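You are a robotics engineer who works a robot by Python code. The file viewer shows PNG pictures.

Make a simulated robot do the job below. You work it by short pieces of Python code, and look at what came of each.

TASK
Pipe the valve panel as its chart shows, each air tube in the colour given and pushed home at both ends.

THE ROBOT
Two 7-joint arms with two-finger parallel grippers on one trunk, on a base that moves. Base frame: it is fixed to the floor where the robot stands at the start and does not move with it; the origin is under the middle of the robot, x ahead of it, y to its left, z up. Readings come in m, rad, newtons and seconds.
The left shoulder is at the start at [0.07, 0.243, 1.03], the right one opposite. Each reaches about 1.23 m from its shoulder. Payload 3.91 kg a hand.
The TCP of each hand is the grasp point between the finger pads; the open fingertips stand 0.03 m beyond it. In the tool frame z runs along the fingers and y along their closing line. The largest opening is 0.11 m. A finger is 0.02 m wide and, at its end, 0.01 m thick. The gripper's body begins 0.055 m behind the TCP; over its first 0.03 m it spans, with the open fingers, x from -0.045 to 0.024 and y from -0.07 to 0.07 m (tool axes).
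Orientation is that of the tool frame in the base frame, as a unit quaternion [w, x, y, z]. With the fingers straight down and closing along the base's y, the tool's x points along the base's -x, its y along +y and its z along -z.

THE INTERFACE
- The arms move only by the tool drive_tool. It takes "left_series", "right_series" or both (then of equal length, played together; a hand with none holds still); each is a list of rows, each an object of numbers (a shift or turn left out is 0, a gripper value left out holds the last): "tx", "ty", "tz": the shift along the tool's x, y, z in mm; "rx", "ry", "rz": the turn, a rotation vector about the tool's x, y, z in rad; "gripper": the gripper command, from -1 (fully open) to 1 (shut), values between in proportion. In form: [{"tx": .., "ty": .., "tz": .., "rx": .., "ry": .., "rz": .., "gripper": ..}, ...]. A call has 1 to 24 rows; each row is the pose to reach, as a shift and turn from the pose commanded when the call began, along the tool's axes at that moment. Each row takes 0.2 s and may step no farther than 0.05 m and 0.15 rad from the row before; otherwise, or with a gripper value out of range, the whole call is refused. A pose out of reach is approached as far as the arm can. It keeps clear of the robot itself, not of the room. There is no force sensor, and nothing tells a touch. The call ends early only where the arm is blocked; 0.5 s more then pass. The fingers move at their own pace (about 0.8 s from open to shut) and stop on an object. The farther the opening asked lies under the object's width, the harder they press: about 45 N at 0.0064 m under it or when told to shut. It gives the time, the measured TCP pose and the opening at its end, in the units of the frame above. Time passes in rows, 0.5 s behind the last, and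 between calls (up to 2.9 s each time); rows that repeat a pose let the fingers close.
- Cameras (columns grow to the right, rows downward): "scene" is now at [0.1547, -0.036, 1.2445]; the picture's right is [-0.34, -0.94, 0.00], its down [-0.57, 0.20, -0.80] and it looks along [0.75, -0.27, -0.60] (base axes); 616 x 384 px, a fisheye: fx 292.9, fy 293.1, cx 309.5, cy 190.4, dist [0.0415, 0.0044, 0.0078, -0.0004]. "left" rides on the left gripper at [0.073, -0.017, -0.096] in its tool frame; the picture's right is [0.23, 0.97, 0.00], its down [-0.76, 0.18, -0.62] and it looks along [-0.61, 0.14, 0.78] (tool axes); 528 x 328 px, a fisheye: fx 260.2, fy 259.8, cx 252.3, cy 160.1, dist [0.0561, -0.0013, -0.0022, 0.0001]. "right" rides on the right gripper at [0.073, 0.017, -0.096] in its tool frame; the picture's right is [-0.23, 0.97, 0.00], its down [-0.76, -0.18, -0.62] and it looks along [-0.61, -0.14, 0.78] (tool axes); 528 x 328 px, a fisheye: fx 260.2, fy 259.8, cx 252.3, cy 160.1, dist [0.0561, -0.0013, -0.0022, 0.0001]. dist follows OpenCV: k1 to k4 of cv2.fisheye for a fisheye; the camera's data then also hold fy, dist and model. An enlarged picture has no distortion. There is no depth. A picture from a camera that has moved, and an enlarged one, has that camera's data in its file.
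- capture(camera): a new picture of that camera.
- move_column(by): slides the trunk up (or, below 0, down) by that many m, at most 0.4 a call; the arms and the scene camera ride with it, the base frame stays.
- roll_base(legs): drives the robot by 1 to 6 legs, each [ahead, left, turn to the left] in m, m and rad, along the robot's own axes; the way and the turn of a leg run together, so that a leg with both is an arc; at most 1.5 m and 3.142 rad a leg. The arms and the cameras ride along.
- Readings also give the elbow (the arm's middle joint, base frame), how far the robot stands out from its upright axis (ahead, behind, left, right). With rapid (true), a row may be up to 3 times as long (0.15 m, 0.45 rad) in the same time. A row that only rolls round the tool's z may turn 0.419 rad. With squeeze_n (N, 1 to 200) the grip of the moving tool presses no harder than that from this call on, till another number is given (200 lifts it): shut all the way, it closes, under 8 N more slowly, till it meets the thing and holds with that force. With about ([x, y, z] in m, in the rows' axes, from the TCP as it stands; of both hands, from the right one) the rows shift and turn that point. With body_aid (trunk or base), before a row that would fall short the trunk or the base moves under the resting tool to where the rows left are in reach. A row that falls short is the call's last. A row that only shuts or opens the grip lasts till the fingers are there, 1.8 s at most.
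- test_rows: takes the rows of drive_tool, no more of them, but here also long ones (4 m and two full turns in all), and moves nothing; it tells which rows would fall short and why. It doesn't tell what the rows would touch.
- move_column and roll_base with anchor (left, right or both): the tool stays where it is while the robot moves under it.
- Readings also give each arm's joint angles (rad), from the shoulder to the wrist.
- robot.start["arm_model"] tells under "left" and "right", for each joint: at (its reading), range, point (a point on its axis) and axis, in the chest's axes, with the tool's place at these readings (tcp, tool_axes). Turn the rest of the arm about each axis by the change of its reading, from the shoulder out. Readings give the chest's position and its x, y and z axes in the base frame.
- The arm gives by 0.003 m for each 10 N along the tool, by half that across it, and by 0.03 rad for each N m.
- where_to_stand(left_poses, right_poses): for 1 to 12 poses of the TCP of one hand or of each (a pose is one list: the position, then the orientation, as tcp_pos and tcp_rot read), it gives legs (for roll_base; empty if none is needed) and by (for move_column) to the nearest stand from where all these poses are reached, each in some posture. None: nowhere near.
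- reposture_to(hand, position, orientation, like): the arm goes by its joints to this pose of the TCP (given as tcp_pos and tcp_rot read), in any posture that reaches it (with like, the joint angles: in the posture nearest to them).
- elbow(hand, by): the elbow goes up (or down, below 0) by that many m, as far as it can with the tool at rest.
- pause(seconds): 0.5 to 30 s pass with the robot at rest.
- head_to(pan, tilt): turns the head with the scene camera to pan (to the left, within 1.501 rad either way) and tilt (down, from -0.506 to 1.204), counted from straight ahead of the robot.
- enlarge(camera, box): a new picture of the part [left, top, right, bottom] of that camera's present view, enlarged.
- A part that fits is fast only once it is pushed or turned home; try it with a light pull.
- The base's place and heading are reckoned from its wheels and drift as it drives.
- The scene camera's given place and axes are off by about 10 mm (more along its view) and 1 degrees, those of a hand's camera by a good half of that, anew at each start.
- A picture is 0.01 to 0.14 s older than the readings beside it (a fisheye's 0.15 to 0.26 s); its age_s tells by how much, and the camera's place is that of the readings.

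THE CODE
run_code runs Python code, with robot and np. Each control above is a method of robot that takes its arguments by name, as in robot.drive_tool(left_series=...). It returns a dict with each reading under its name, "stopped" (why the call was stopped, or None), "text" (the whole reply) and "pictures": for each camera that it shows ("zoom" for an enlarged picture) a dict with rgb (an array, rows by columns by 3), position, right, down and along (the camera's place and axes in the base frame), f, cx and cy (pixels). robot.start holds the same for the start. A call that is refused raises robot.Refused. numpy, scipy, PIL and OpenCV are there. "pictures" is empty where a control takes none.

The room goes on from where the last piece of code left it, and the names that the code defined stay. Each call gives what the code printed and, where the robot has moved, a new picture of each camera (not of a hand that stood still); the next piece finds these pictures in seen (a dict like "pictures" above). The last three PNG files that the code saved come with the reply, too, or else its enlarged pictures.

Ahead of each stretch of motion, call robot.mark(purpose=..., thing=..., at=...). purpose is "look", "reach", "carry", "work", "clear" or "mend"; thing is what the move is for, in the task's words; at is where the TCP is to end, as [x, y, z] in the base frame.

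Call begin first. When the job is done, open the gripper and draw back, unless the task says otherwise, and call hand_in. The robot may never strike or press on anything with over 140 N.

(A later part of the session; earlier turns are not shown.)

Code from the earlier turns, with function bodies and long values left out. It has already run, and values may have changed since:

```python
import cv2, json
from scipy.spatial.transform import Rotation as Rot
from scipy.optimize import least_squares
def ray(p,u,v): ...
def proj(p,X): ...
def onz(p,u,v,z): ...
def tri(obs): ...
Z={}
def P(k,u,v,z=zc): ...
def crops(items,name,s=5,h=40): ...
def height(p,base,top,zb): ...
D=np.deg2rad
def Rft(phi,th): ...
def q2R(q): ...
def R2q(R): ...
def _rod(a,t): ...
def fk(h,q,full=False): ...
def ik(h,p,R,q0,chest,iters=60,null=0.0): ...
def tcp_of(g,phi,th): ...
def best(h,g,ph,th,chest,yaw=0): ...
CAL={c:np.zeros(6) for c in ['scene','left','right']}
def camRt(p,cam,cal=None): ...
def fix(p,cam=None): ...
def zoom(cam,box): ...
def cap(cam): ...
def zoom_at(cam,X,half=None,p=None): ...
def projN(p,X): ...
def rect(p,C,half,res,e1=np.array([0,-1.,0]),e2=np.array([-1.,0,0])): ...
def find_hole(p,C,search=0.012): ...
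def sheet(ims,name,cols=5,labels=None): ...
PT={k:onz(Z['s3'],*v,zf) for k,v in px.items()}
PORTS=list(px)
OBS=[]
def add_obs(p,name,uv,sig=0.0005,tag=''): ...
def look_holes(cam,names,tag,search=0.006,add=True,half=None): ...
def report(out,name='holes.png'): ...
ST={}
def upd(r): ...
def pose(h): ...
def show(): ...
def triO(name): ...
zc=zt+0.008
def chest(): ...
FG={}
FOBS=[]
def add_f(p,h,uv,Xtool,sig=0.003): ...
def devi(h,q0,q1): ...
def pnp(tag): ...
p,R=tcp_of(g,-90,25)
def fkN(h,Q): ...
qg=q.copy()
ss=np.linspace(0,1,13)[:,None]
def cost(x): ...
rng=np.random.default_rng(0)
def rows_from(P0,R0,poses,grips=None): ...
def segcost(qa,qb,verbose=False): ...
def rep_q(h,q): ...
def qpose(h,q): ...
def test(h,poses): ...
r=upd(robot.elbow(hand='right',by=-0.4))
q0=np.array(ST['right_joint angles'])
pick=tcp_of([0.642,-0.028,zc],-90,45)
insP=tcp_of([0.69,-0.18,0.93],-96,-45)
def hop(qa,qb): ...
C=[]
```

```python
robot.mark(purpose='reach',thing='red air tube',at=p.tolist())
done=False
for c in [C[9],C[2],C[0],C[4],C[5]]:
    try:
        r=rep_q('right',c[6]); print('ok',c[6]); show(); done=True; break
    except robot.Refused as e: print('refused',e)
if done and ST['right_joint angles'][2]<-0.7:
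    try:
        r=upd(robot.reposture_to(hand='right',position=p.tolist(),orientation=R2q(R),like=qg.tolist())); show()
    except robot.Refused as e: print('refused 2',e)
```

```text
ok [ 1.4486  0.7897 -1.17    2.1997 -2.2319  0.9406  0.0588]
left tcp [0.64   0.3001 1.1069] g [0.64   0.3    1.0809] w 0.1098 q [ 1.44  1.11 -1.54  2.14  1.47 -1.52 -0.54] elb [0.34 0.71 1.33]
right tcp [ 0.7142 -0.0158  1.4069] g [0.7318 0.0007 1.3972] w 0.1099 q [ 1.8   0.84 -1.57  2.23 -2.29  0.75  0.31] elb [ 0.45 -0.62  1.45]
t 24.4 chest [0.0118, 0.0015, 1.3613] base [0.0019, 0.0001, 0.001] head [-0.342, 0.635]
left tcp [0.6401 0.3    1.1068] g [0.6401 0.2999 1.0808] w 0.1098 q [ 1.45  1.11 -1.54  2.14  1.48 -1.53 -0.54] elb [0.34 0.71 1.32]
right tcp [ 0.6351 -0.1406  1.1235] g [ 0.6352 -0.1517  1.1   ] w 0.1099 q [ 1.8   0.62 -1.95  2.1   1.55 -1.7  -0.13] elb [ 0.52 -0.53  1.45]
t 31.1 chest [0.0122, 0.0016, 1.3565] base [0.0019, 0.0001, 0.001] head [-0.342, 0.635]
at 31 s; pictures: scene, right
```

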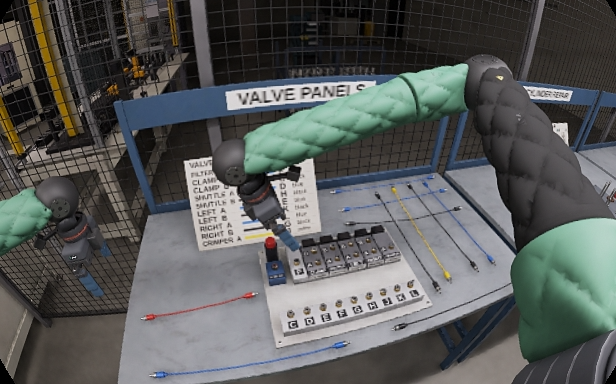

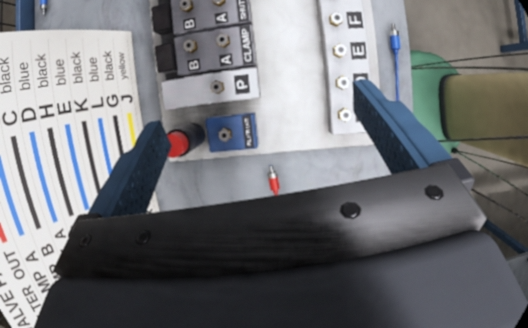

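```python
from scipy.sparse import lil_matrix
def ba(verbose=True,tags=None,fixpts=False):
    ob=[o for o in OBS if tags is None or o['tag'] in tags]
    names=sorted({o['name'] for o in ob}); tg=sorted({(o['tag'],o['cam']) for o in ob}); cams=['scene','left','right']
    ni=np.array([names.index(o['name']) for o in ob]); ti=np.array([tg.index((o['tag'],o['cam'])) for o in ob]); ci=np.array([cams.index(o['cam']) for o in ob])
    def base(L):
        RR=[camRt(o['pose'],o['cam'],np.zeros(6)) for o in L]; return np.array([a for a,b in RR]),np.array([b for a,b in RR])
    R0,t0=base(ob); B=np.array([o['b'] for o in ob]); sg=np.array([o['sig'] for o in ob])[:,None]
    Rf,tf=base(FOBS); Bf=np.array([o['b'] for o in FOBS]); Xf=np.array([o['X'] for o in FOBS]); cf=np.array([cams.index(o['cam']) for o in FOBS]); sf=np.array([o['sig'] for o in FOBS])[:,None]
    isp=np.array([n in PORTS for n in names])
    def res(x):
        c=x[:18].reshape(3,6); X=x[18:18+3*len(names)].reshape(-1,3); e=x[18+3*len(names):].reshape(-1,6)
        Rc=Rot.from_rotvec(c[:,3:]).as_matrix(); Re=Rot.from_rotvec(e[:,3:]).as_matrix()
        R=Re[ti]@R0@Rc[ci]; t=t0+np.einsum('nij,nj->ni',R0,c[ci,:3])+e[ti,:3]
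        v=np.einsum('nji,nj->ni',R,X[ni]-t); r1=(v/np.linalg.norm(v,axis=1)[:,None]-B)/sg
        R=Rf@Rc[cf]; t=tf+np.einsum('nij,nj->ni',Rf,c[cf,:3]); v=np.einsum('nji,nj->ni',R,Xf-t); r2=(v/np.linalg.norm(v,axis=1)[:,None]-Bf)/sf
        pr=c/np.array([[.008]*3+[.012]*3,[.005]*3+[.008]*3,[.005]*3+[.008]*3])
        return np.r_[r1.ravel(),r2.ravel(),pr.ravel(),(e/np.array([.0007]*3+[.0012]*3)).ravel(),(X[isp,2]-X[isp,2].mean())/0.0002]
    x0=np.r_[np.concatenate([CAL[c] for c in cams]),np.ravel([PT[n] for n in names]),np.zeros(6*len(tg))]
    s=least_squares(res,x0,x_scale=0.001,loss='soft_l1',f_scale=2)
    for i,c in enumerate(cams): CAL[c]=s.x[6*i:6*i+6].copy()
    X=s.x[18:18+3*len(names)].reshape(-1,3)
    for n,x in zip(names,X): PT[n]=x.copy()
    e=s.x[18+3*len(names):].reshape(-1,6); cov=np.linalg.inv(s.jac.T@s.jac); sd=np.sqrt(np.diag(cov))
    if verbose:
        for i,c in enumerate(cams): print(c,(CAL[c]*1000).round(2),'sd',(sd[6*i:6*i+6]*1000).round(2))
        r1=s.fun[:3*len(ob)].reshape(-1,3)*sg
        for i,t in list(enumerate(tg))[-14:]: print(t,int((ti==i).sum()),(e[i]*1000).round(2),'rms mrad %.2f'%(np.sqrt((r1[ti==i]**2).sum(1).mean())*1000))
        print('fingers',(np.linalg.norm(s.fun[3*len(ob):3*len(ob)+3*len(FOBS)].reshape(-1,3)*sf,axis=1)*1000).round(1)); print('C',PT['C'],'P',PT['P'],'sd',(sd[18:21]*1000).round(2))
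ba()
o=look_holes('right',PORTS,'r2',search=0.010); report(o)
for ob_ in OBS: ob_['sig']=0.0002 if ob_['cam']=='scene' else 0.0004
ba()
```

```text
scene [-0.4  -2.63  9.24  3.3   0.   -0.25] sd [3.51 3.77 3.68 1.81 4.18 2.95]
left [ 0.43 -3.61  3.74 -1.21 -1.1   3.86] sd [1.26 1.12 0.65 7.71 7.58 4.28]
right [-2.27  4.12  1.31 -4.86  6.25 -4.3 ] sd [0.76 0.59 0.66 3.53 4.51 3.56]
('r1', 'right') 11 [-0.06  0.02  0.02  0.06 -0.02  0.11] rms mrad 0.06
('s0', 'scene') 20 [ 0.01  0.02 -0.    0.07 -0.03 -0.04] rms mrad 0.11
('s1', 'scene') 20 [-0.27 -0.05  0.16 -0.16 -0.05  0.06] rms mrad 0.10
('s2', 'scene') 20 [ 0.32  0.01 -0.17  0.08  0.05 -0.02] rms mrad 0.12
fingers [2.  1.5 3.2 4.6 2.4 3.7 4.  4.3]
C [ 0.5375 -0.118   0.9014] P [ 0.6985 -0.1863  0.9013] sd [3.66 3.66 4.41]
C [ 0.5358 -0.1205  0.9014] d [-1.8 -2.4] r 3.67 rms 0.05 sc 0.69 True
D [ 0.5317 -0.1631  0.9014] d [-1.8 -2.2] r 3.67 rms 0.05 sc 0.69 True
E [ 0.5277 -0.2057  0.9013] d [-1.7 -2.1] r 3.62 rms 0.05 sc 0.65 True
F [ 0.5237 -0.2484  0.9013] d [-1.7 -1.9] r 3.63 rms 0.05 sc 0.86 True
FO [ 0.6996 -0.1229  0.9013] d [-2.1 -2.5] r 3.33 rms 0.04 sc 1.11 True
P [ 0.6964 -0.1885  0.9013] d [-2.1 -2.2] r 3.37 rms 0.05 sc 1.13 True
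clA [ 0.6758 -0.2485  0.9013] d [-2.1 -2. ] r 3.36 rms 0.05 sc 1.25 True
clB [ 0.7213 -0.2528  0.9014] d [-2.4 -2. ] r 3.36 rms 0.05 sc 1.14 True
scene [ 2.04 -1.49 10.34  3.57  0.24 -0.1 ] sd [1.66 1.28 1.17 1.26 2.61 1.86]
left [ 0.43 -3.61  3.74 -1.21 -1.1   3.86] sd [1.26 1.12 0.65 7.71 7.58 4.28]
right [-2.    4.23  1.28 -4.14  4.4  -4.91] sd [0.4  0.43 0.66 2.02 1.79 2.51]
('r1', 'right') 11 [-0.2  -0.1  -0.05 -0.03  0.15  0.04] rms mrad 0.11
('r2', 'right') 8 [ 0.15  0.14  0.08  0.13 -0.06  0.04] rms mrad 0.09
('s0', 'scene') 20 [ 0.08  0.    0.35  0.03 -0.07 -0.07] rms mrad 0.11
('s1', 'scene') 20 [-0.69 -0.26  0.02  0.12 -0.38  0.26] rms mrad 0.07
('s2', 'scene') 20 [ 0.65  0.22 -0.41 -0.16  0.42 -0.19] rms mrad 0.09
fingers [2.  1.5 3.2 4.6 2.5 3.8 4.  4.4]
C [ 0.5362 -0.1204  0.901 ] P [ 0.697  -0.1886  0.9009] sd [0.87 0.84 1.18]
at 31 s; pictures: holes.png
```

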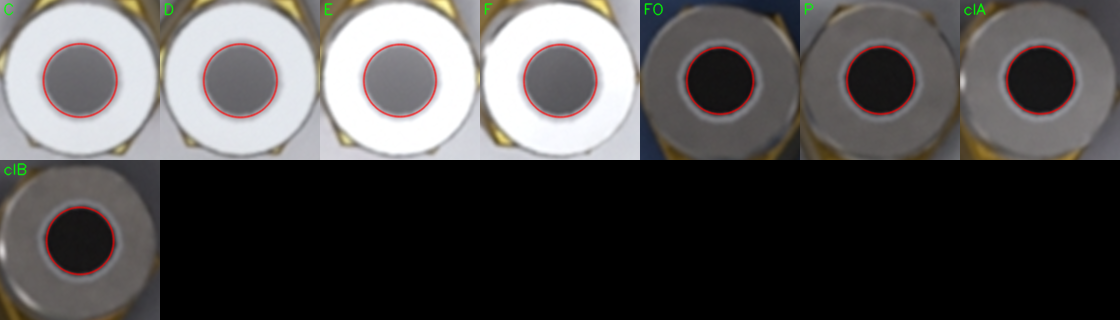

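```python
Z['rR']=zoom_at('right',[0.645,-0.035,zc]); Z['rL']=zoom_at('left',[0.645,0.28,zc])
ims=[]
for k,C_ in [('rR',[0.646,-0.035,zc]),('rL',[0.646,0.28,zc])]:
    ims.append(rect(Z[k],C_,0.032,0.0001)[0]); print(fix(Z[k])['position'])
sheet(ims,'w.png',2)
```

```text
[ 0.6203 -0.1611  1.2411]
[0.623  0.3748 1.197 ]
at 31 s; pictures: w.png
```

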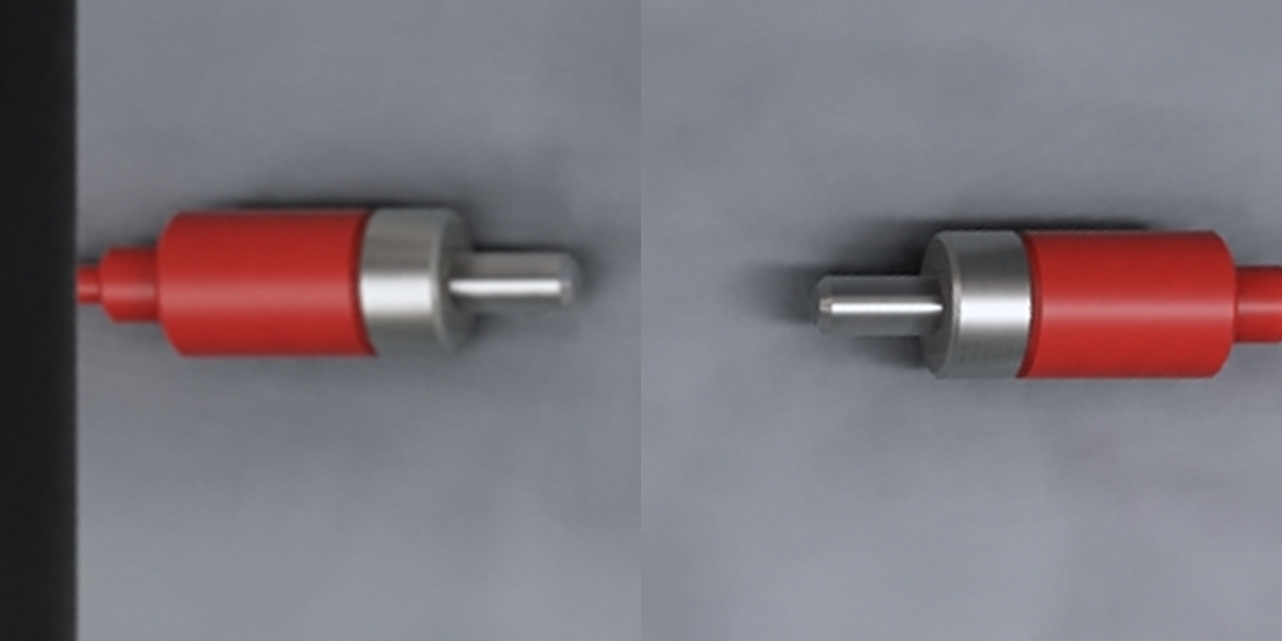

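```python
from scipy.ndimage import map_coordinates
DIM=dict(R=0.0074,rp=0.00295,Lp=0.012,Lc=0.008,Lb=0.028,rb=0.0037,Lt=0.034)
def unit(v): v=np.array(v,float); return v/np.linalg.norm(v)
def plug_edges(c,d,eye,dim=None,smin=-1,boxes=()):
    m=dim or DIM; R,rp,Lp,Lc,Lb,rb,Lt=[m[k] for k in ['R','rp','Lp','Lc','Lb','rb','Lt']]; ch=0.0007
    w=eye-c; wa=w@d; wp=w-wa*d; rho=np.linalg.norm(wp); e1=wp/rho; e2=np.cross(d,e1)
    P_=[];T_=[];K=[]
    def line(r,s0,s1,n,k):
        a=np.arccos(r/rho)
        for sg in(1,-1):
            for s in np.linspace(s0,s1,n): P_.append(c+s*d+r*(np.cos(a)*e1+sg*np.sin(a)*e2)); T_.append(d); K.append(k)
    def circ(r,s,a0,a1,n,k):
        for a in np.linspace(a0,a1,n): P_.append(c+s*d+r*(np.cos(a)*e1+np.sin(a)*e2)); T_.append(-np.sin(a)*e1+np.cos(a)*e2); K.append(k)
    line(R,-Lb+0.0015,-Lc-0.001,14,0); line(R,-Lc+0.001,-0.0012,6,1); line(rp,0.001,Lp-0.0015,10,2); line(rb,-Lt+0.001,-Lb-0.001,3,3)
    circ(R,-Lc,-1.25,1.25,16,4)
    if wa>0:
        circ(R-0.0002,-0.0005,np.pi-1.3,np.pi+1.3,14,5); circ(R-0.0002,-Lb+0.0005,-1.25,1.25,14,6); circ(rp-0.0008,Lp,np.pi-1.0,np.pi+1.0,5,7)
    else:
        circ(R-0.0002,-0.0005,-1.25,1.25,14,5); circ(R-0.0002,-Lb+0.0005,np.pi-1.3,np.pi+1.3,14,6); circ(rp-0.0008,Lp,-1.0,1.0,5,7)
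    P_=np.array(P_);T_=np.array(T_);K=np.array(K)
    return P_,T_,K
def plug_vis(P_,c,d,eye,dim=None,boxes=()):
    m=dim or DIM; v=eye-P_; v/=np.linalg.norm(v,axis=1)[:,None]; ts=np.arange(0.0008,0.06,0.0005)
    S=P_[:,None]+ts[None,:,None]*v[:,None]; s=(S-c)@d; r=np.linalg.norm(S-c-s[...,None]*d,axis=2)
    rad=np.where((s>0)&(s<m['Lp']),m['rp'],0)+np.where((s<=0)&(s>-m['Lb']),m['R'],0)+np.where((s<=-m['Lb'])&(s>-m['Lt']),m['rb'],0)
    vis=~(r<rad-0.0004).any(1)
    for (P0,R0,lo_,hi_) in boxes:
        a=(P_-P0)@R0; b=v@R0; b=np.where(abs(b)<1e-9,1e-9,b); t1=(np.array(lo_)-a)/b; t2=(np.array(hi_)-a)/b
        tn=np.minimum(t1,t2).max(1); tf=np.maximum(t1,t2).min(1); vis&=~((tn<tf)&(tf>0)&(tn<np.linalg.norm(eye-P_,axis=1)))
    return vis
def hand_boxes(h,pad=0.0006):
    P0,R0=pose(h); w=ST[h+'_gripper_width']/2
    B=[(P0,R0,[-0.045,-0.07,-0.09],[0.024,0.07,-0.055])]
    for sg in(1,-1):
        for t,z1 in[(0.010,0.03),(0.016,0.008)]:
            ys=sorted([sg*(w-pad),sg*(w+t+pad)]); B.append((P0,R0,[-0.010-pad,ys[0],-0.055],[0.010+pad,ys[1],z1+pad]))
    return B
def grad(p):
    if 'G' not in p:
        g=cv2.GaussianBlur(np.sqrt(p['rgb'].astype(np.float32)),(0,0),1.0)
        p['G']=(cv2.Sobel(g,-1,1,0)/8,cv2.Sobel(g,-1,0,1)/8)
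    return p['G']
def gsamp(p,uv,n):
    gx,gy=grad(p); mx=uv[...,0].astype(np.float32).reshape(-1,uv.shape[-2]); my=uv[...,1].astype(np.float32).reshape(mx.shape)
    a=cv2.remap(gx,mx,my,cv2.INTER_LINEAR).reshape(uv.shape[:-1]+(3,)); b=cv2.remap(gy,mx,my,cv2.INTER_LINEAR).reshape(a.shape)
    return np.linalg.norm(a*n[...,0:1]+b*n[...,1:2],axis=-1)
def uvn(pf,P_,T_):
    uv=projN(pf,P_); t=projN(pf,P_+1e-4*T_)-uv; t/=np.linalg.norm(t,axis=1)[:,None]; return uv,np.stack([-t[:,1],t[:,0]],1)
def refine(views,par,x0,prior=None,boxes=(),ranges=(0.0012,0.0007,0.0004,0.0003),kinds=None,below=None):
    x=np.array(x0,float); F=[fix(p) if not p.get('fixed') else p for p in views]
    for rg in ranges:
        c,d,dim=par(x); M=[]
        for p,pf in zip(views,F):
            eye=pf['position']; P_,T_,K=plug_edges(c,d,eye,dim); vis=plug_vis(P_,c,d,eye,dim,boxes); uv,n=uvn(pf,P_,T_)
            if kinds is not None: vis&=np.isin(K,kinds)
            if below is not None: vis&=P_[:,2]>below
            sc=pf['f']/((c-eye)@pf['along']); k=max(2.0,rg*sc); a=np.arange(-k,k+0.01,0.25)
            pr=gsamp(p,uv[:,None]+a[None,:,None]*n[:,None],n[:,None]); pw=pr*np.exp(-0.5*(a/k)**2)[None]; i=pw.argmax(1)
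            for _ in range(8):
                ii=np.clip(i,1,len(a)-2); ar=np.arange(len(i)); i=ii+np.where(pr[ar,ii+1]>pr[ar,ii],1,np.where(pr[ar,ii-1]>pr[ar,ii],-1,0))
            st=pr[np.arange(len(i)),i]; H,W=p['rgb'].shape[:2]
            ok=vis&(i>0)&(i<len(a)-1)&(st>0.12)&(uv.min(1)>3)&(uv[:,0]<W-3)&(uv[:,1]<H-3)
            M.append((pf,ok,uv+a[i][:,None]*n,n,np.minimum(st/0.6,1)**0.5,K))
        def res(x):
            c,d,dim=par(x); out=[]
            for pf,ok,tg,n,w,K in M:
                P_,T_,_=plug_edges(c,d,pf['position'],dim); out.append((((projN(pf,P_)-tg)*n).sum(1)*w)[ok]/0.5)
            if prior is not None: out.append(prior(x))
            return np.concatenate(out)
        s=least_squares(res,x,loss='soft_l1',f_scale=1.0,x_scale='jac',diff_step=None); x=s.x
    ims=[]; c,d,dim=par(x)
    for p,(pf,ok,tg,n,w,K) in zip(views,M):
        P_,T_,_=plug_edges(c,d,pf['position'],dim); uv=projN(pf,P_); ce=projN(pf,c-0.011*d); hw=0.03*pf['f']/((c-pf['position'])@pf['along']); S=200/hw
        A=np.array([[S,0,200-S*ce[0]],[0,S,200-S*ce[1]]]); im=cv2.warpAffine(p['rgb'],A,(400,400),flags=cv2.INTER_CUBIC)
        for u,k in zip(uv,ok):
            if k: cv2.circle(im,tuple(int(8*t) for t in (S*(u-ce)+200)),8,(0,255,0),-1,cv2.LINE_AA,3)
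        ims.append(im)
    sd=np.sqrt(np.abs(np.diag(np.linalg.pinv(s.jac.T@s.jac))))
    return dict(x=x,c=c,d=d,sd=sd,med=float(np.median(abs(s.fun))*0.5),n=[int(m[1].sum()) for m in M],ims=ims)
def hd(a,el=0): return np.array([np.cos(a)*np.cos(el),np.sin(a)*np.cos(el),np.sin(el)])
def coarse(p,c0,az,span=0.012,daz=20,boxes=(),z=None):
    pf=fix(p); eye=pf['position']; best_=(-1,); c0=np.array(c0,float)
    if z is not None: c0[2]=z
    st=0.0005; a=np.arange(-span,span+1e-6,st); off=np.stack(np.meshgrid(a,a,[0.],indexing='ij'),-1).reshape(-1,3)
    sc=pf['f']/((c0-eye)@pf['along']); pb=dict(rgb=cv2.GaussianBlur(p['rgb'],(0,0),max(0.3,0.00025*sc)))
    for da in np.arange(-daz,daz+0.1,2.5):
        d=hd(D(az+da)); P_,T_,K=plug_edges(c0,d,eye); v=plug_vis(P_,c0,d,eye,None,boxes); uv,n=uvn(pf,P_[v],T_[v])
        S=np.sqrt(gsamp(pb,projN(pf,P_[v][None]+off[:,None]),n[None])).mean(1); i=S.argmax()
        if S[i]>best_[0]: best_=(S[i],c0+off[i],az+da)
    return best_[1],best_[2]
def fit_lying(views,c0,az,span=0.012,daz=20,boxes=(),zsig=1e-5,z=None):
    z=zc if z is None else z
    c,a=coarse(views[0],c0,az,span,daz,boxes,z)
    f=refine(views,lambda x:(x[:3],hd(x[3]),None),[*c,D(a)],prior=lambda x:[(x[2]-z)/zsig],boxes=boxes); f['az']=np.rad2deg(f['x'][3]); return f
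zc=0.856
ims=[]
for k,C_,az in [('rR',[0.646,-0.044,zc],-90),('rL',[0.646,0.288,zc],90)]:
    zs=zoom_at('scene',C_)
    f1=fit_lying([Z[k]],C_,az); f2=fit_lying([zs],C_,az); print(k,f1['c'],f1['az'],f1['med'],f2['c'],f2['az'],f2['med'])
    X,e=tri([(fix(Z[k]),*projN(fix(Z[k]),f1['c'])),(fix(zs),*projN(fix(zs),f2['c']))]); print('tri',X,e)
    ks=list(DIM)
    f=refine([Z[k]],lambda x:(np.r_[x[:2],X[2]],hd(x[2]),dict(zip(ks,x[3:]))),[*X[:2],D(f1['az']),*DIM.values()],prior=lambda x:np.r_[(x[3:]-np.array(list(DIM.values())))/0.001,(x[6]-0.008)/1e-5])
    print(dict(zip(ks,(f['x'][3:]*1000).round(2))),f['med']); ims+=f['ims']+f2['ims']
sheet(ims,'w.png',4)
```

```text
rR [ 0.6499 -0.0485  0.856 ] -89.82601530706471 0.4512894040862271 [ 0.6483 -0.0482  0.856 ] -94.01071680964625 0.7278661438104127
tri [ 0.65   -0.0481  0.8537] [0.00021433057760490262, 0.0002143305776050112]
{'R': np.float64(7.32), 'rp': np.float64(2.96), 'Lp': np.float64(10.85), 'Lc': np.float64(8.0), 'Lb': np.float64(28.64), 'rb': np.float64(3.73), 'Lt': np.float64(33.99)} 0.24789442565706768
rL [0.6477 0.2825 0.856 ] 90.13284580250293 0.25220139544854675 [0.6497 0.2814 0.856 ] 88.19197558512903 0.5014932020930136
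tri [0.6485 0.2818 0.8563] [0.0010962204810219755, 0.0010962204810217428]
{'R': np.float64(7.36), 'rp': np.float64(3.01), 'Lp': np.float64(10.51), 'Lc': np.float64(8.0), 'Lb': np.float64(28.7), 'rb': np.float64(3.8), 'Lt': np.float64(34.0)} 0.22162443775938007
at 31 s; pictures: w.png
```

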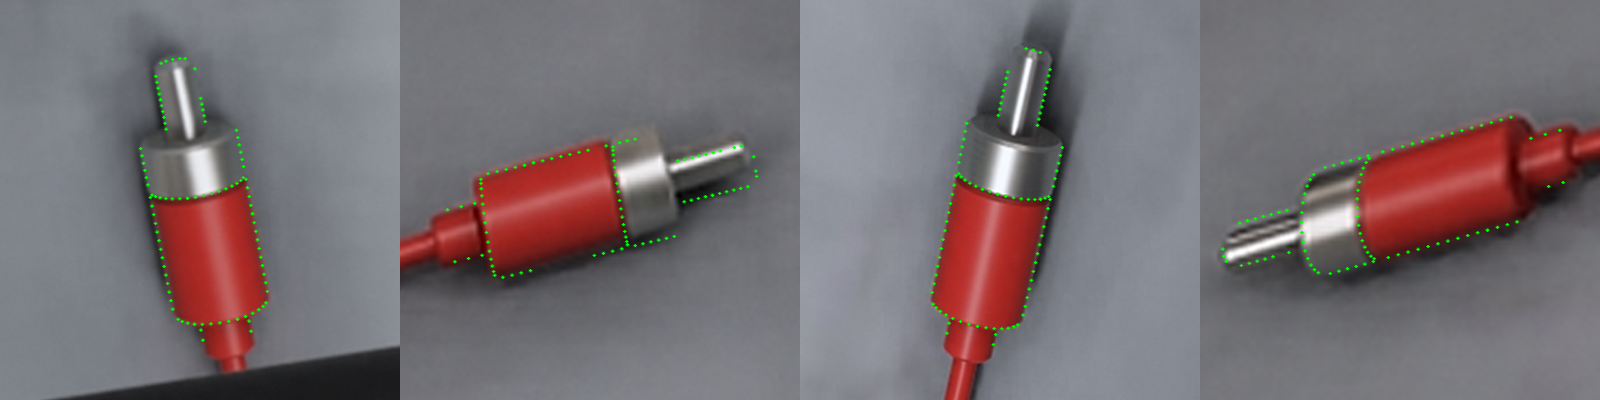

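```python
from scipy.interpolate import PchipInterpolator
DIM.update(R=0.00735,rp=0.003,Lp=0.011,Lb=0.0287,Lt=0.0347,rb=0.00375)
GZ=0.030; SG=0.011
CMD={}; WID={'left':0.11,'right':0.11}
def decomp(h,P_,R_):
    y=R_[:,1]; hz=np.array([-y[1],y[0],0.]); hz=unit(hz)   # y = down x h
    ph=np.rad2deg(np.arctan2(hz[1],hz[0])); th=np.rad2deg(np.arctan2(R_[:,2]@hz,-R_[2,2]))
    if h=='left' and ph<-60: ph+=360
    if h=='right' and ph>120: ph-=360
    return P_+GZ*R_[:,2],ph,th,Rot.from_matrix(R_@Rft(ph,th).T).as_rotvec()
def K_(u,g,ph,th,w=None,rv=(0,0,0)): return dict(u=u,g=np.array(g,float),ph=ph,th=th,w=w,rv=np.array(rv,float))
def plan(keys,rebase=True,v=0.04,om=0.13,endv=0.006,hold=0):
    U=np.linspace(0,1,601); tr={}; base={}
    for h,ks in keys.items():
        base[h]=pose(h) if (rebase or h not in CMD) else CMD[h]
        g,ph,th,rv=decomp(h,*base[h]); w=WID[h]; us=[0.]; X=[[*g,ph,th,*rv,w]]
        for k in ks:
            w=w if k['w'] is None else k['w']; us.append(k['u']); X.append([*k['g'],k['ph'],k['th'],*k['rv'],w])
        if us[-1]<1: us.append(1.); X.append(X[-1])
        tr[h]=PchipInterpolator(us,np.array(X),axis=0)
    def at(h,u):
        x=tr[h](u); R_=Rot.from_rotvec(x[5:8]).as_matrix()@Rft(x[3],x[4]); return x[:3]-GZ*R_[:,2],R_,x[8]
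    cst=np.zeros(len(U)-1)+1e-6
    for h in keys:
        S=[at(h,u) for u in U]; P_=np.array([s[0] for s in S]); R_=Rot.from_matrix(np.array([s[1] for s in S]))
        cst=np.maximum(cst,np.maximum(np.linalg.norm(np.diff(P_,axis=0),axis=1)/v,(R_[1:]*R_[:-1].inv()).magnitude()/om))
    cum=np.r_[0,np.cumsum(cst)]; L=cum[-1]; e=min(1,endv/v)
    for n in range(1,400):
        i=np.arange(n); st=np.minimum(1,np.minimum(0.35*(i+1),e+0.25*(n-1-i)))
        if st.sum()>=L: break
    us=np.interp(np.cumsum(st)/st.sum()*L,cum,U); us[-1]=1.; us=np.r_[us,[1.]*hold]
    return base,{h:[at(h,u) for u in us] for h in keys}
def gcmd(w): return float(np.clip(1-2*w/0.11,-1,1))
def check(base,path):
    n=len(next(iter(path.values()))); idx=np.unique(np.round(np.linspace(0,n-1,min(n,24))).astype(int))
    r=robot.test_rows(**{h+'_series':rows_from(*base[h],[path[h][i][:2] for i in idx]) for h in path})
    return ('would fall short' not in r['text']),r['text']
def run(base,path,**kw):
    n=len(next(iter(path.values()))); nc=-(-n//24); edges=np.round(np.linspace(0,n,nc+1)).astype(int); base=dict(base)
    for a,b in zip(edges[:-1],edges[1:]):
        r=upd(robot.drive_tool(**{h+'_series':rows_from(*base[h],[s[:2] for s in path[h][a:b]],[gcmd(s[2]) for s in path[h][a:b]]) for h in path},**kw))
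        for h in path: base[h]=CMD[h]=path[h][b-1][:2]; WID[h]=path[h][b-1][2]
        if r.get('stopped'): raise RuntimeError('stopped: '+str(r['stopped'])+' | '+r['text'][:400])
    for h in path:
        P_,R_=pose(h); print(' ',h,'rows',n,'err mm',((P_-CMD[h][0])*1000).round(1),'mrad',(Rot.from_matrix(R_@CMD[h][1].T).as_rotvec()*1000).round(0),'w',ST[h+'_gripper_width'],'q',np.round(ST[h+'_joint angles'],2))
    return r
def go(left=None,right=None,dry=False,**kw):
    keys={h:k for h,k in [('left',left),('right',right)] if k}
    base,path=plan(keys,**kw); ok,txt=check(base,path)
    if dry or not ok:
        print('rows',len(next(iter(path.values()))),txt)
        if not dry: raise RuntimeError('not run')
        return base,path
    return run(base,path)
def mark(purpose,thing,g,ph,th): robot.mark(purpose=purpose,thing=thing,at=[round(float(x),4) for x in tcp_of(g,ph,th)[0]])
UP=np.array([0,0,1.])
for h in ['left','right']: print(decomp(h,*pose(h)))
zc=0.855
fR=fit_lying([Z['rR']],[0.65,-0.048,zc],-90,span=0.004); print(fR['c'],fR['az'])
gR=fR['c']-SG*fR['d']
go(right=[K_(0.6,gR+[0,0,0.10],fR['az'],43,0.045),K_(1,gR+[0,0,0.0],fR['az'],45,0.04)],dry=True)
mark('reach','red air tube',gR,fR['az'],45)
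go(right=[K_(0.65,gR+[0,0,0.09],fR['az'],43,0.045),K_(1,gR+[0,0,0.03],fR['az'],45,0.04)]); show()
```

```text
(array([0.6401, 0.2999, 1.0768]), np.float64(89.75687933958302), np.float64(-0.24312090018095825), array([ 0.    ,  0.0014, -0.    ]))
(array([ 0.6352, -0.1534,  1.0963]), np.float64(-89.80649820110358), np.float64(25.16335832708934), array([ 0.    , -0.0021,  0.    ]))
[ 0.65   -0.0484  0.855 ] -89.88908364660668
rows 11 every row is in reach
  right rows 10 err mm [-1.   1.6  1. ] mrad [ 2.  5. -5.] w 0.0402 q [ 1.53  0.17 -2.14  1.7   1.44 -1.79  0.02]
left tcp [0.64   0.3002 1.1069] g [0.64   0.3001 1.0769] w 0.1098 q [ 1.44  1.1  -1.54  2.14  1.47 -1.53 -0.53] elb [0.35 0.71 1.33]
right tcp [ 0.6489 -0.0146  0.9072] g [ 0.6487 -0.0358  0.8859] w 0.0402 q [ 1.53  0.17 -2.14  1.7   1.44 -1.79  0.02] elb [ 0.61 -0.3   1.32]
t 33.5 chest [0.014, 0.0044, 1.36] base [0.0019, 0.0001, 0.001] head [-0.342, 0.635]
at 33 s; pictures: scene, right
```

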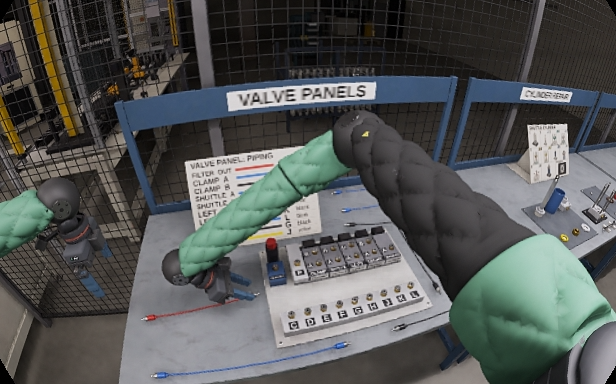

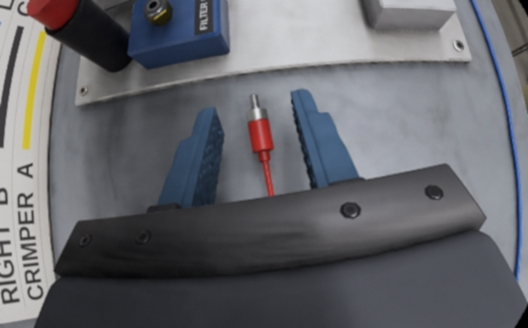

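```python
r=robot.capture(camera='right'); print(r['text']); print([k for k in r])
pp=r['pictures']['right']; P0,R0=pose('right'); print(R0.T@(pp['position']-P0),R0.T@pp['along'],R0.T@pp['right'])
print(seen['right']['position'],pp['position'])
o=look_holes('right',['FO'],'r3',search=0.005); print({n:(f['X']-PT[n],f['ok']) for n,f in o.items()})
Z['rR2']=zoom_at('right',fR['c']-0.008*fR['d'],half=48)
f2=fit_lying([Z['rR2']],fR['c'],fR['az'],span=0.004,boxes=hand_boxes('right')); print(f2['c'],f2['az'],f2['med'])
X,e=tri([(fix(Z['rR']),*projN(fix(Z['rR']),fR['c'])),(fix(Z['rR2']),*projN(fix(Z['rR2']),f2['c']))]); print('tri',X,e)
f3=fit_lying([Z['rR2']],fR['c'],fR['az'],span=0.004,boxes=hand_boxes('right'),zsig=0.01); print('size',f3['c'],f3['az'],f3['med'])
FG['r3']=zoom('right',[175,85,263,173]); FG['r4']=zoom('right',[260,70,348,158])
for k,sg in [('r3',-1),('r4',1)]: print(k,[projN(fix(FG[k]),P0+R0@np.array([x,sg*0.0201,0.03])) for x in (0.01,-0.01)])
sheet([f3['ims'][0],FG['r3']['rgb'],FG['r4']['rgb']],'w.png',3)
```

```text
taken
['stopped', 'text', 'taken', 'pictures']
[ 0.0712  0.0163 -0.0967] [-0.6067 -0.1449  0.7817] [-0.2289  0.9734  0.0028]
[0.6332 0.0033 1.026 ] [0.6332 0.0033 1.026 ]
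{}
[ 0.6516 -0.0457  0.855 ] -89.73755419718341 0.5146215680846626
tri [ 0.6511 -0.047   0.8506] [0.0008233311893479095, 0.0008233311893478765]
size [ 0.6514 -0.0453  0.8565] -89.74487483905943 0.388752119267776
r3 [array([256.6431, 122.9815]), array([316.9358, 298.2397])]
r4 [array([167.9653, 132.7158]), array([194.1404, 315.9541])]
at 33 s; pictures: w.png
```

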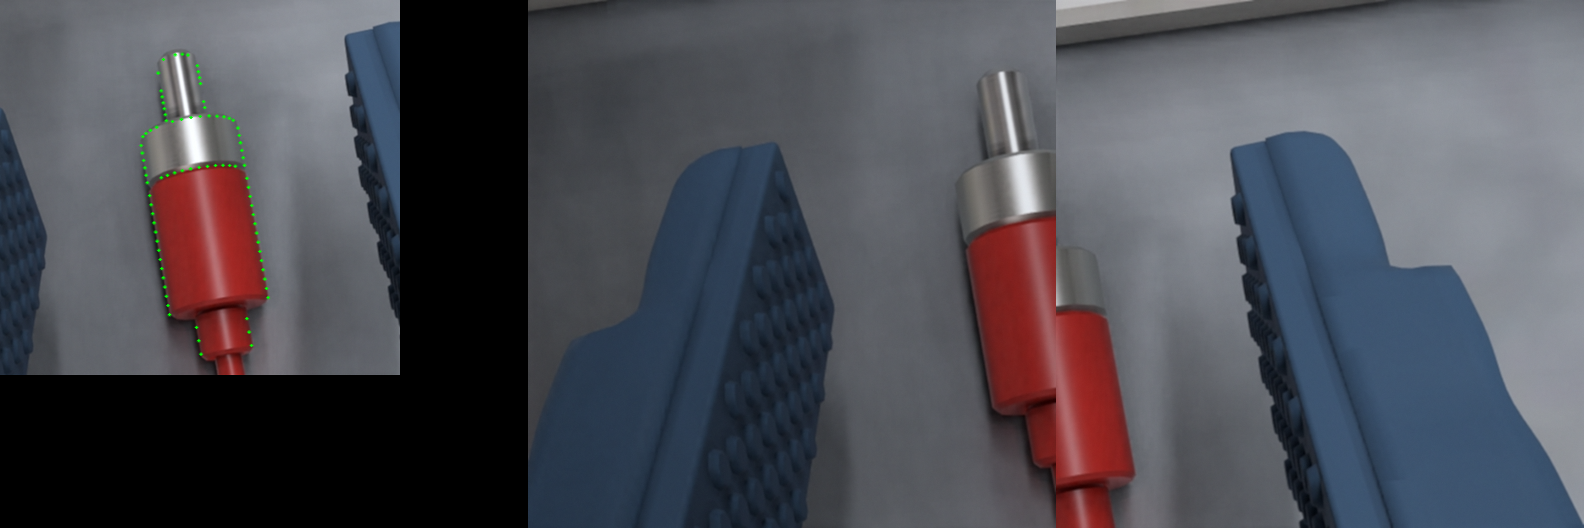

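```python
def Rp(p):
    R=np.column_stack([p['right'],p['down'],p['along']]); U,_,V=np.linalg.svd(R); return U@V
L_=[]
for h in ['left','right']:
    S_=np.diag([1,-1 if h=='left' else 1,1]); F_=np.diag([-1 if h=='left' else 1,1,1])
    for (P_,R_),pp in [((np.array(robot.start[h+'_tcp_pos']),q2R(robot.start[h+'_tcp_rot'])),robot.start['pictures'][h]),(pose(h),cap(h))]+[((o_['P'],o_['R']),o_['pose']) for o_ in FOBS if o_['cam']==h][:1]:
        L_.append((S_@R_.T@(pp['position']-P_),S_@R_.T@Rp(pp)@F_)); print(h,L_[-1][0],L_[-1][1][:,2],L_[-1][1][:,0])
Rm_=Rot.from_matrix([b for a,b in L_]).mean().as_matrix(); print(Rm_)
NOM={'right':(np.array([0.0727,0.017,-0.096]),Rm_),'left':(np.array([0.0727,-0.017,-0.096]),np.diag([1,-1,1])@Rm_@np.diag([-1,1,1]))}
def tool_of(p):
    t,Rn=NOM[p['cam']]; R_=Rp(p)@Rn.T; return np.array(p['position'])-R_@t,R_
_PC={}
def upd(r):
    for k,v in r.items():
        if k not in('pictures','text'): ST[k]=v
    _PC.clear()
    for h in['left','right']:
        if h in r.get('pictures',{}): p=r['pictures'][h]; p['cam']=h; _PC[h]=p
    if r.get('stopped'): print('STOPPED',r['stopped'])
    return r
def cur(cam):
    if cam not in _PC: _PC[cam]=cap(cam)
    return _PC[cam]
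def pose(h): return tool_of(cur(h))
def nompose(h): t,Rn=NOM[h]; return dict(position=t,right=Rn[:,0],down=Rn[:,1],along=Rn[:,2])
for o_ in FOBS: o_['pose']=nompose(o_['cam']); o_['X']=o_['Xt']; o_['sig']=0.0015
def add_f(p,h,uv,Xt,sig=0.0015):
    b=unit([(uv[0]-p['cx'])/p['f'],(uv[1]-p['cy'])/p['f'],1.]); FOBS.append(dict(cam=h,pose=nompose(h),b=b,X=np.array(Xt),Xt=np.array(Xt),sig=sig))
add_f(FG['r3'],'right',(248,143),(0.01,-0.0201,0.03)); add_f(FG['r3'],'right',(306,305),(-0.01,-0.0201,0.03)); add_f(FG['r4'],'right',(176,148),(0.01,0.0201,0.03))
FP=np.zeros(2)
def ba(verbose=True,tags=None):
    global FP
    ob=[o for o in OBS if tags is None or o['tag'] in tags]
    names=sorted({o['name'] for o in ob}); tg=list(dict.fromkeys((o['tag'],o['cam']) for o in ob)); cams=['scene','left','right']
    ni=np.array([names.index(o['name']) for o in ob]); ti=np.array([tg.index((o['tag'],o['cam'])) for o in ob]); ci=np.array([cams.index(o['cam']) for o in ob])
    def base(L):
        RR=[camRt(o['pose'],o['cam'],np.zeros(6)) for o in L]; return np.array([a for a,b in RR]),np.array([b for a,b in RR])
    R0,t0=base(ob); B=np.array([o['b'] for o in ob]); sg=np.array([o['sig'] for o in ob])[:,None]
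    Rf,tf=base(FOBS); Bf=np.array([o['b'] for o in FOBS]); Xf=np.array([o['X'] for o in FOBS]); cf=np.array([cams.index(o['cam']) for o in FOBS]); sf=np.array([o['sig'] for o in FOBS])[:,None]
    isp=np.array([n in PORTS for n in names]); n0=20; n1=n0+3*len(names)
    def res(x):
        c=x[:18].reshape(3,6); X=x[n0:n1].reshape(-1,3); e=x[n1:].reshape(-1,6)
        Rc=Rot.from_rotvec(c[:,3:]).as_matrix(); Re=Rot.from_rotvec(e[:,3:]).as_matrix()
        R=Re[ti]@R0@Rc[ci]; t=t0+np.einsum('nij,nj->ni',R0,c[ci,:3])+e[ti,:3]
        v=np.einsum('nji,nj->ni',R,X[ni]-t); r1=(v/np.linalg.norm(v,axis=1)[:,None]-B)/sg
        R=Rf@Rc[cf]; t=tf+np.einsum('nij,nj->ni',Rf,c[cf,:3]); v=np.einsum('nji,nj->ni',R,Xf+np.sign(Xf)*np.r_[x[18:20],0]-t); r2=(v/np.linalg.norm(v,axis=1)[:,None]-Bf)/sf
        pr=c/np.array([[.008]*3+[.012]*3,[.005]*3+[.008]*3,[.005]*3+[.008]*3])
        return np.r_[r1.ravel(),r2.ravel(),pr.ravel(),x[18:20]/0.001,(e/np.array([.0007]*3+[.0012]*3)).ravel(),(X[isp,2]-X[isp,2].mean())/0.0002]
    x0=np.r_[np.concatenate([CAL[c] for c in cams]),FP,np.ravel([PT[n] for n in names]),np.zeros(6*len(tg))]
    s=least_squares(res,x0,x_scale=0.001,loss='soft_l1',f_scale=2)
    for i,c in enumerate(cams): CAL[c]=s.x[6*i:6*i+6].copy()
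    FP=s.x[18:20]; X=s.x[n0:n1].reshape(-1,3)
    for n,x in zip(names,X): PT[n]=x.copy()
    e=s.x[n1:].reshape(-1,6); cov=np.linalg.inv(s.jac.T@s.jac); sd=np.sqrt(np.diag(cov))
    if verbose:
        for i,c in enumerate(cams): print(c,(CAL[c]*1000).round(2),'sd',(sd[6*i:6*i+6]*1000).round(2))
        r1=s.fun[:3*len(ob)].reshape(-1,3)*sg
        for i,t in list(enumerate(tg))[-12:]: print(t,int((ti==i).sum()),(e[i]*1000).round(2),'rms mrad %.2f'%(np.sqrt((r1[ti==i]**2).sum(1).mean())*1000))
        print('fingers',FP*1000,(np.linalg.norm(s.fun[3*len(ob):3*len(ob)+3*len(FOBS)].reshape(-1,3)*sf,axis=1)*1000).round(1)); print('C',PT['C'],'P',PT['P'],'sd',(sd[n0:n0+3]*1000).round(2))
z_=zoom('right',[110,0,198,88]); f=find_hole(z_,PT['FO'],0.004); print(f['X']-PT['FO'],f['score'],f['rms'],f['r'],f['uv']); 
ba()
sheet([z_['rgb']],'w.png')
```

```text
left [ 0.0731  0.0164 -0.0957] [-0.6075 -0.1411  0.7817] [-0.2268  0.9739 -0.0005]
left [ 0.0739  0.0176 -0.0955] [-0.6071 -0.1409  0.782 ] [-0.2263  0.9741 -0.0002]
left [ 0.0729  0.017  -0.0948] [-0.6058 -0.1454  0.7822] [-0.2297  0.9733  0.003 ]
right [ 0.0719  0.0176 -0.0954] [-0.6062 -0.1411  0.7827] [-0.2277  0.9737 -0.0009]
right [ 0.0712  0.0163 -0.0967] [-0.6067 -0.1449  0.7816] [-0.2289  0.9734  0.0028]
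right [ 0.0716  0.0162 -0.096 ] [-0.6043 -0.142   0.784 ] [-0.2275  0.9738  0.001 ]
[[-0.2278 -0.762  -0.6062]
 [ 0.9737 -0.1777 -0.1426]
 [ 0.0009 -0.6228  0.7824]]
[0.0012 0.0029 0.    ] 1.2230429649353027 4.51212042764876e-05 0.0033236436661263536 [265.4556  74.9892]
scene [ 1.65 -3.11  8.57  3.64 -0.04 -0.28] sd [1.44 1.27 1.18 1.24 2.   1.49]
left [ 0.39 -3.74  1.92  1.61  2.19  4.97] sd [1.23 1.08 0.66 7.44 7.36 2.61]
right [-2.6   5.38 -0.69 -4.31  4.97 -5.02] sd [0.29 0.3  0.75 1.79 1.69 1.64]
('s0', 'scene') 20 [ 0.11 -0.    0.19  0.06 -0.01 -0.06] rms mrad 0.11
('s1', 'scene') 20 [-0.7  -0.26  0.11  0.1  -0.41  0.26] rms mrad 0.07
('r1', 'right') 11 [-0.14 -0.05 -0.03  0.02  0.06  0.03] rms mrad 0.09
('s2', 'scene') 20 [ 0.63  0.23 -0.32 -0.18  0.39 -0.2 ] rms mrad 0.09
('r2', 'right') 8 [ 0.08  0.09  0.05  0.08 -0.03  0.05] rms mrad 0.08
fingers [-0.3874  1.1764] [1.4 1.9 0.7 0.9 0.1 0.7 1.1 0.5 0.5 1.2 0.6]
C [ 0.5364 -0.1198  0.9029] P [ 0.6974 -0.1881  0.9028] sd [0.83 0.81 1.22]
at 33 s; pictures: w.png
```

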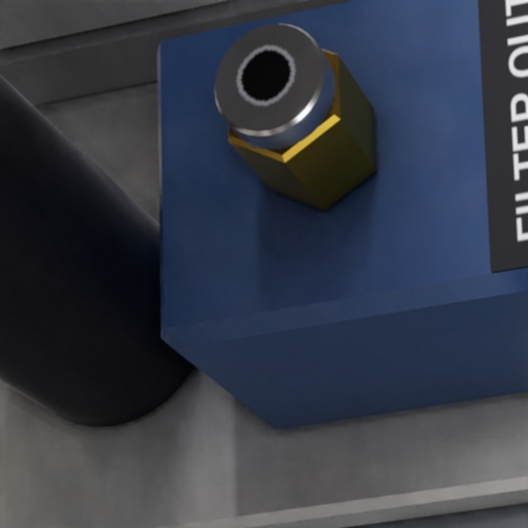

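```python
add_obs(z_,'FO',f['uv'],0.0004,'r3')
def add_plug(p,name,f,tag,sig=0.0006):
    add_obs(p,name,projN(fix(p),f['c']),sig,tag); PT.setdefault(name,f['c'].copy())
fa=fit_lying([Z['rR']],[0.651,-0.047,zc],-90,span=0.004); fb=fit_lying([Z['rR2']],[0.651,-0.047,zc],-90,span=0.004,boxes=hand_boxes('right'))
add_plug(Z['rR'],'redR',fa,'r2'); add_plug(Z['rR2'],'redR',fb,'r3')
ba(); print(PT['redR'])
f3=fit_lying([Z['rR2']],PT['redR'],-90,span=0.004,boxes=hand_boxes('right'),zsig=0.01); print('size',f3['c'],f3['az'],f3['med'])
ks=list(DIM)
for z0 in [0.856,0.858]:
    f=refine([Z['rR2']],lambda x:(np.r_[x[:2],z0],hd(x[2]),dict(zip(ks,x[3:]))),[*f3['c'][:2],D(f3['az']),*DIM.values()],prior=lambda x:(x[3:]-np.array(list(DIM.values())))/0.001,boxes=hand_boxes('right'))
    print(z0,f['c'],dict(zip(ks,(f['x'][3:]*1000).round(2).tolist())),f['med'])
print(decomp('right',*pose('right')))
zs=zoom_at('scene',PT['redR']); sheet([f['ims'][0],zs['rgb']],'w.png')
```

```text
scene [ 0.72 -2.64  8.4   3.93 -0.74 -0.48] sd [1.42 1.14 1.15 1.23 1.92 1.45]
left [ 0.39 -3.76  2.06  1.59  2.18  4.97] sd [1.23 1.08 0.66 7.44 7.36 2.61]
right [-2.59  5.17 -0.51 -5.4   4.96 -5.18] sd [0.27 0.29 0.75 1.76 1.58 1.6 ]
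('s0', 'scene') 20 [ 0.22  0.02 -0.14  0.07  0.17 -0.02] rms mrad 0.11
('s1', 'scene') 20 [-0.78 -0.27  0.27  0.1  -0.51  0.24] rms mrad 0.07
('r1', 'right') 11 [-0.3   0.03 -0.03  0.26  0.45  0.31] rms mrad 0.09
('s2', 'scene') 20 [ 0.55  0.22 -0.14 -0.18  0.29 -0.21] rms mrad 0.09
('r2', 'right') 9 [ 0.94  0.81 -0.13  0.72 -0.67  0.4 ] rms mrad 0.10
('r3', 'right') 2 [-0.58 -0.82  0.18 -0.32  0.09 -0.49] rms mrad 0.09
fingers [-0.3954  1.1191] [1.4 1.8 0.7 0.9 0.2 0.7 1.1 0.5 0.6 1.2 0.8]
C [ 0.5373 -0.1187  0.9016] P [ 0.6987 -0.1869  0.9015] sd [0.64 0.72 0.97]
[ 0.6515 -0.046   0.8564]
size [ 0.6519 -0.044   0.8582] -89.7198301526748 0.37839257580069446
0.856 [ 0.6522 -0.0447  0.856 ] {'R': 7.43, 'rp': 2.73, 'Lp': 10.66, 'Lc': 8.26, 'Lb': 28.7, 'rb': 3.89, 'Lt': 34.7} 0.2801289338532164
0.858 [ 0.652  -0.0441  0.858 ] {'R': 7.35, 'rp': 2.7, 'Lp': 11.4, 'Lc': 8.14, 'Lb': 28.7, 'rb': 3.81, 'Lt': 34.7} 0.23848987859252352
(array([ 0.6498, -0.0341,  0.8854]), np.float64(-90.15540836009859), np.float64(44.85501444835228), array([ 0.    ,  0.0024, -0.    ]))
at 33 s; pictures: w.png
```

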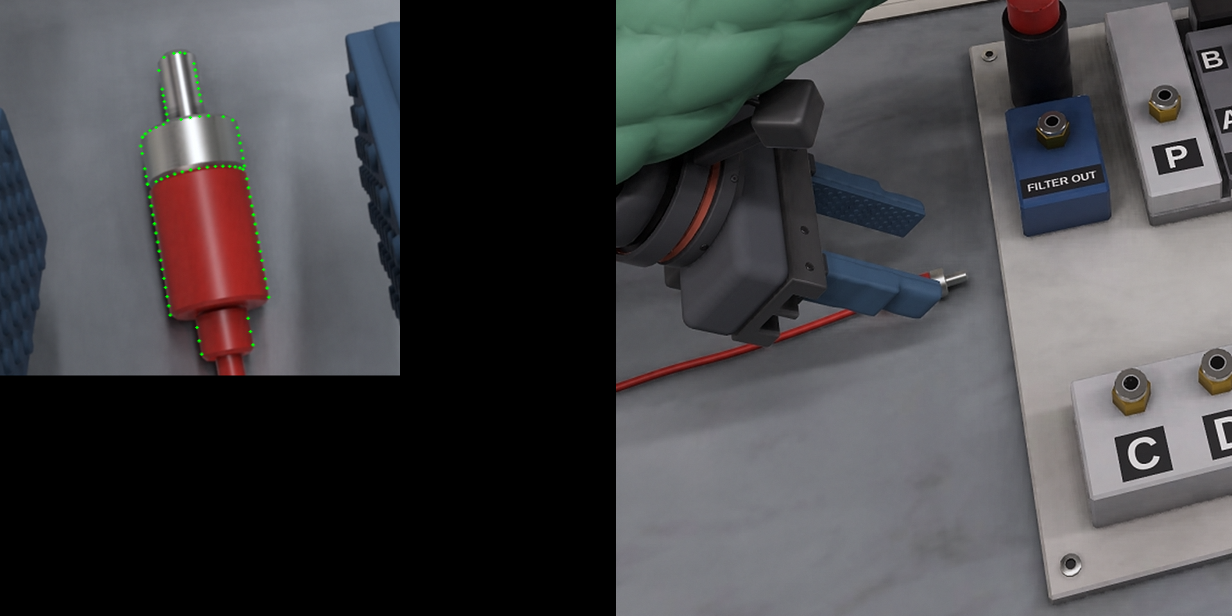

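```python
zc=0.8565; zt=zc-DIM['R']; DIM.update(rp=0.0028,Lc=0.0082)
fb=fit_lying([Z['rR2']],PT['redR'],-90,span=0.004,boxes=hand_boxes('right'))
gR=fb['c']-SG*fb['d']; print(gR,fb['az'])
mark('reach','red air tube',gR,fb['az'],45)
go(right=[K_(1,gR,fb['az'],45,0.032)],v=0.015,endv=0.004)
def in_hand(h,c0=None,d0=None,free=True,rng_=(0.002,0.0012,0.0007,0.0004,0.0003),extra=(),below=None):
    P0,R0=pose(h); dt=np.array([0.7071,0,0.7071]) if d0 is None else d0
    ct=np.array([0,0,GZ])+SG*dt if c0 is None else c0
    z=zoom_at(h,P0+R0@(ct-0.008*dt),half=48,p=cur(h)); a0=np.arctan2(dt[0],dt[2])
    def par(x): return P0+R0@x[:3],R0@np.array([np.sin(x[3])*np.cos(x[4]),np.sin(x[4]),np.cos(x[3])*np.cos(x[4])]),None
    f=refine([z,*extra],par,[*ct,a0,np.arcsin(dt[1])],prior=lambda x:np.r_[(x[:3]-ct)/0.005,(x[3]-a0)/0.1,x[4]/0.05],boxes=hand_boxes(h),ranges=rng_,below=below)
    f['ct']=f['x'][:3]; f['dt']=R0.T@f['d']; f['z']=z; f['tipt']=f['ct']+DIM['Lp']*f['dt']
    print(h,'in hand: c',(f['ct']*1000).round(2),'tip',(f['tipt']*1000).round(2),'pitch %.1f yaw %.1f'%tuple(np.rad2deg(f['x'][3:])),'sd',(f['sd']*1000).round(2),'med %.2f'%f['med'],f['n'])
    return f
f=in_hand('right'); print(f['c'],f['d']); sheet(f['ims'],'w.png')
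```

```text
[ 0.652  -0.0336  0.8565] -89.34924967729471
  right rows 5 err mm [-1.2 -2.7 -0.3] mrad [-2.  3. -4.] w 0.0323 q [ 1.5   0.15 -2.16  1.66  1.41 -1.76  0.  ]
right in hand: c [ 7.54 -0.02 36.27] tip [15.18 -0.02 44.19] pitch 44.0 yaw -0.0 sd [0.09 0.03 0.19 4.73 1.12] med 0.30 [83]
[ 0.6508 -0.0461  0.8572] [ 0.0072 -0.9999 -0.0155]
at 35 s; pictures: scene, right, w.png
```

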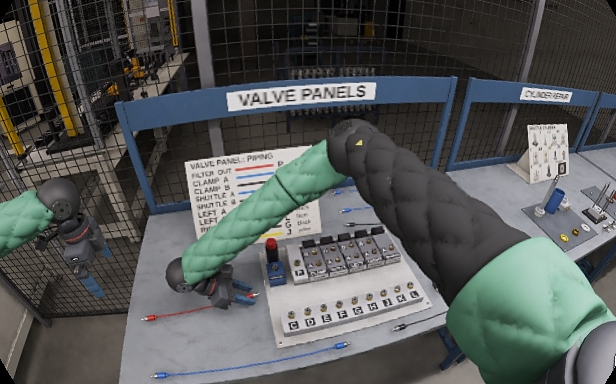

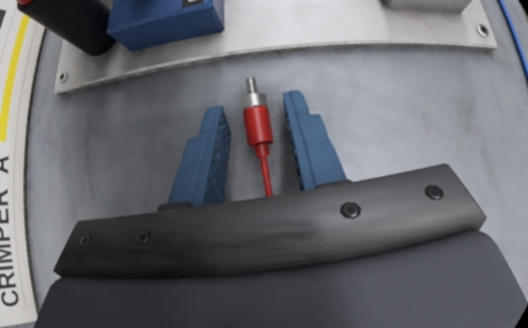

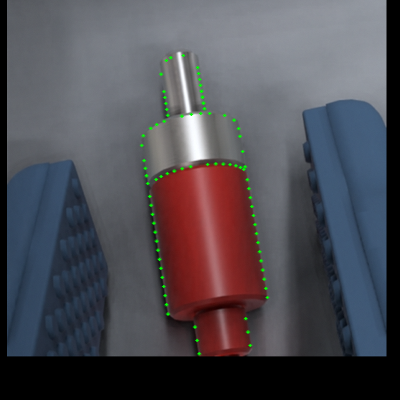

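```python
def grip(ws,rows=1):
    r=upd(robot.drive_tool(**{h+'_series':[{'gripper':gcmd(w)}]*rows for h,w in ws.items()}))
    for h,w in ws.items(): WID[h]=w; print(' ',h,'width',ST[h+'_gripper_width'])
    return r
def gc(h): return decomp(h,*CMD[h])[0]
mark('reach','red air tube',gR,-90,45)
grip({'right':0.0})
f1=in_hand('right')
fL=fit_lying([Z['rL']],[0.648,0.283,zc],90,span=0.004); gL=fL['c']-SG*fL['d']; print(gL,fL['az'])
KR=[K_(0.15,gR+[0,0.003,0.012],-90,40),K_(0.75,[0.652,-0.018,0.885],-90,-15)]
KL=[K_(0.5,gL+[0,0.02,0.13],90,12,0.05),K_(1,gL+[0,0,0.03],fL['az'],45,0.04)]
go(left=KL+[K_(1.0001,gL,90,45)][:0],right=KR,dry=True)
if 0.010<ST['right_gripper_width']<0.017:
    mark('reach','red air tube',gL,90,45)
    go(left=KL,right=KR)
    f2=in_hand('right',f1['ct'],f1['dt']); sheet(f1['ims']+f2['ims'],'w.png')
```

```text
right width 0.0133
right in hand: c [ 0.19 -2.48 56.14] tip [ 8.96 -2.38 62.78] pitch 52.8 yaw 0.5 sd [ 0.52  0.13  1.36 18.73  3.84] med 0.64 [43]
[0.6484 0.2739 0.8565] 90.02965838594274
rows 14 every row is in reach
STOPPED stopped in row 9 (left hand): the arm was blocked; the commanded pose is now the measured one
Traceback (most recent call last):
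  File "code40", line 16, in <module>
    go(left=KL,right=KR)
    ~~^^^^^^^^^^^^^^^^^^
  File "code35", line 55, in go
    return run(base,path)
  File "code35", line 44, in run
    if r.get('stopped'): raise RuntimeError('stopped: '+str(r['stopped'])+' | '+r['text'][:400])
                         ^^^^^^^^^^^^^^^^^^^^^^^^^^^^^^^^^^^^^^^^^^^^^^^^^^^^^^^^^^^^^^^^^^^^^^^
RuntimeError: stopped: stopped in row 9 (left hand): the arm was blocked; the commanded pose is now the measured one | time_s: 38.7
left_tcp_pos: [0.6518, 0.2874, 1.0178]
left_tcp_rot: [-0.075, 0.701, 0.705, 0.077]
left_gripper_width: 0.0437
left_joint angles: [1.429, 0.981, -1.712, 2.087, 1.271, -1.58, -0.422]
left_elbow: [0.3994, 0.6724, 1.3088]
right_tcp_pos: [0.6507, -0.0212, 0.913]
right_tcp_rot: [0.013, 0.709, -0.705, 0.014]
right_gripper_width: 0.0133
right_joint angles: [1.466, 0.504, -1.943, 1.911, 1.312,
at 39 s; pictures: scene, right, left, 143_zoom.png
```

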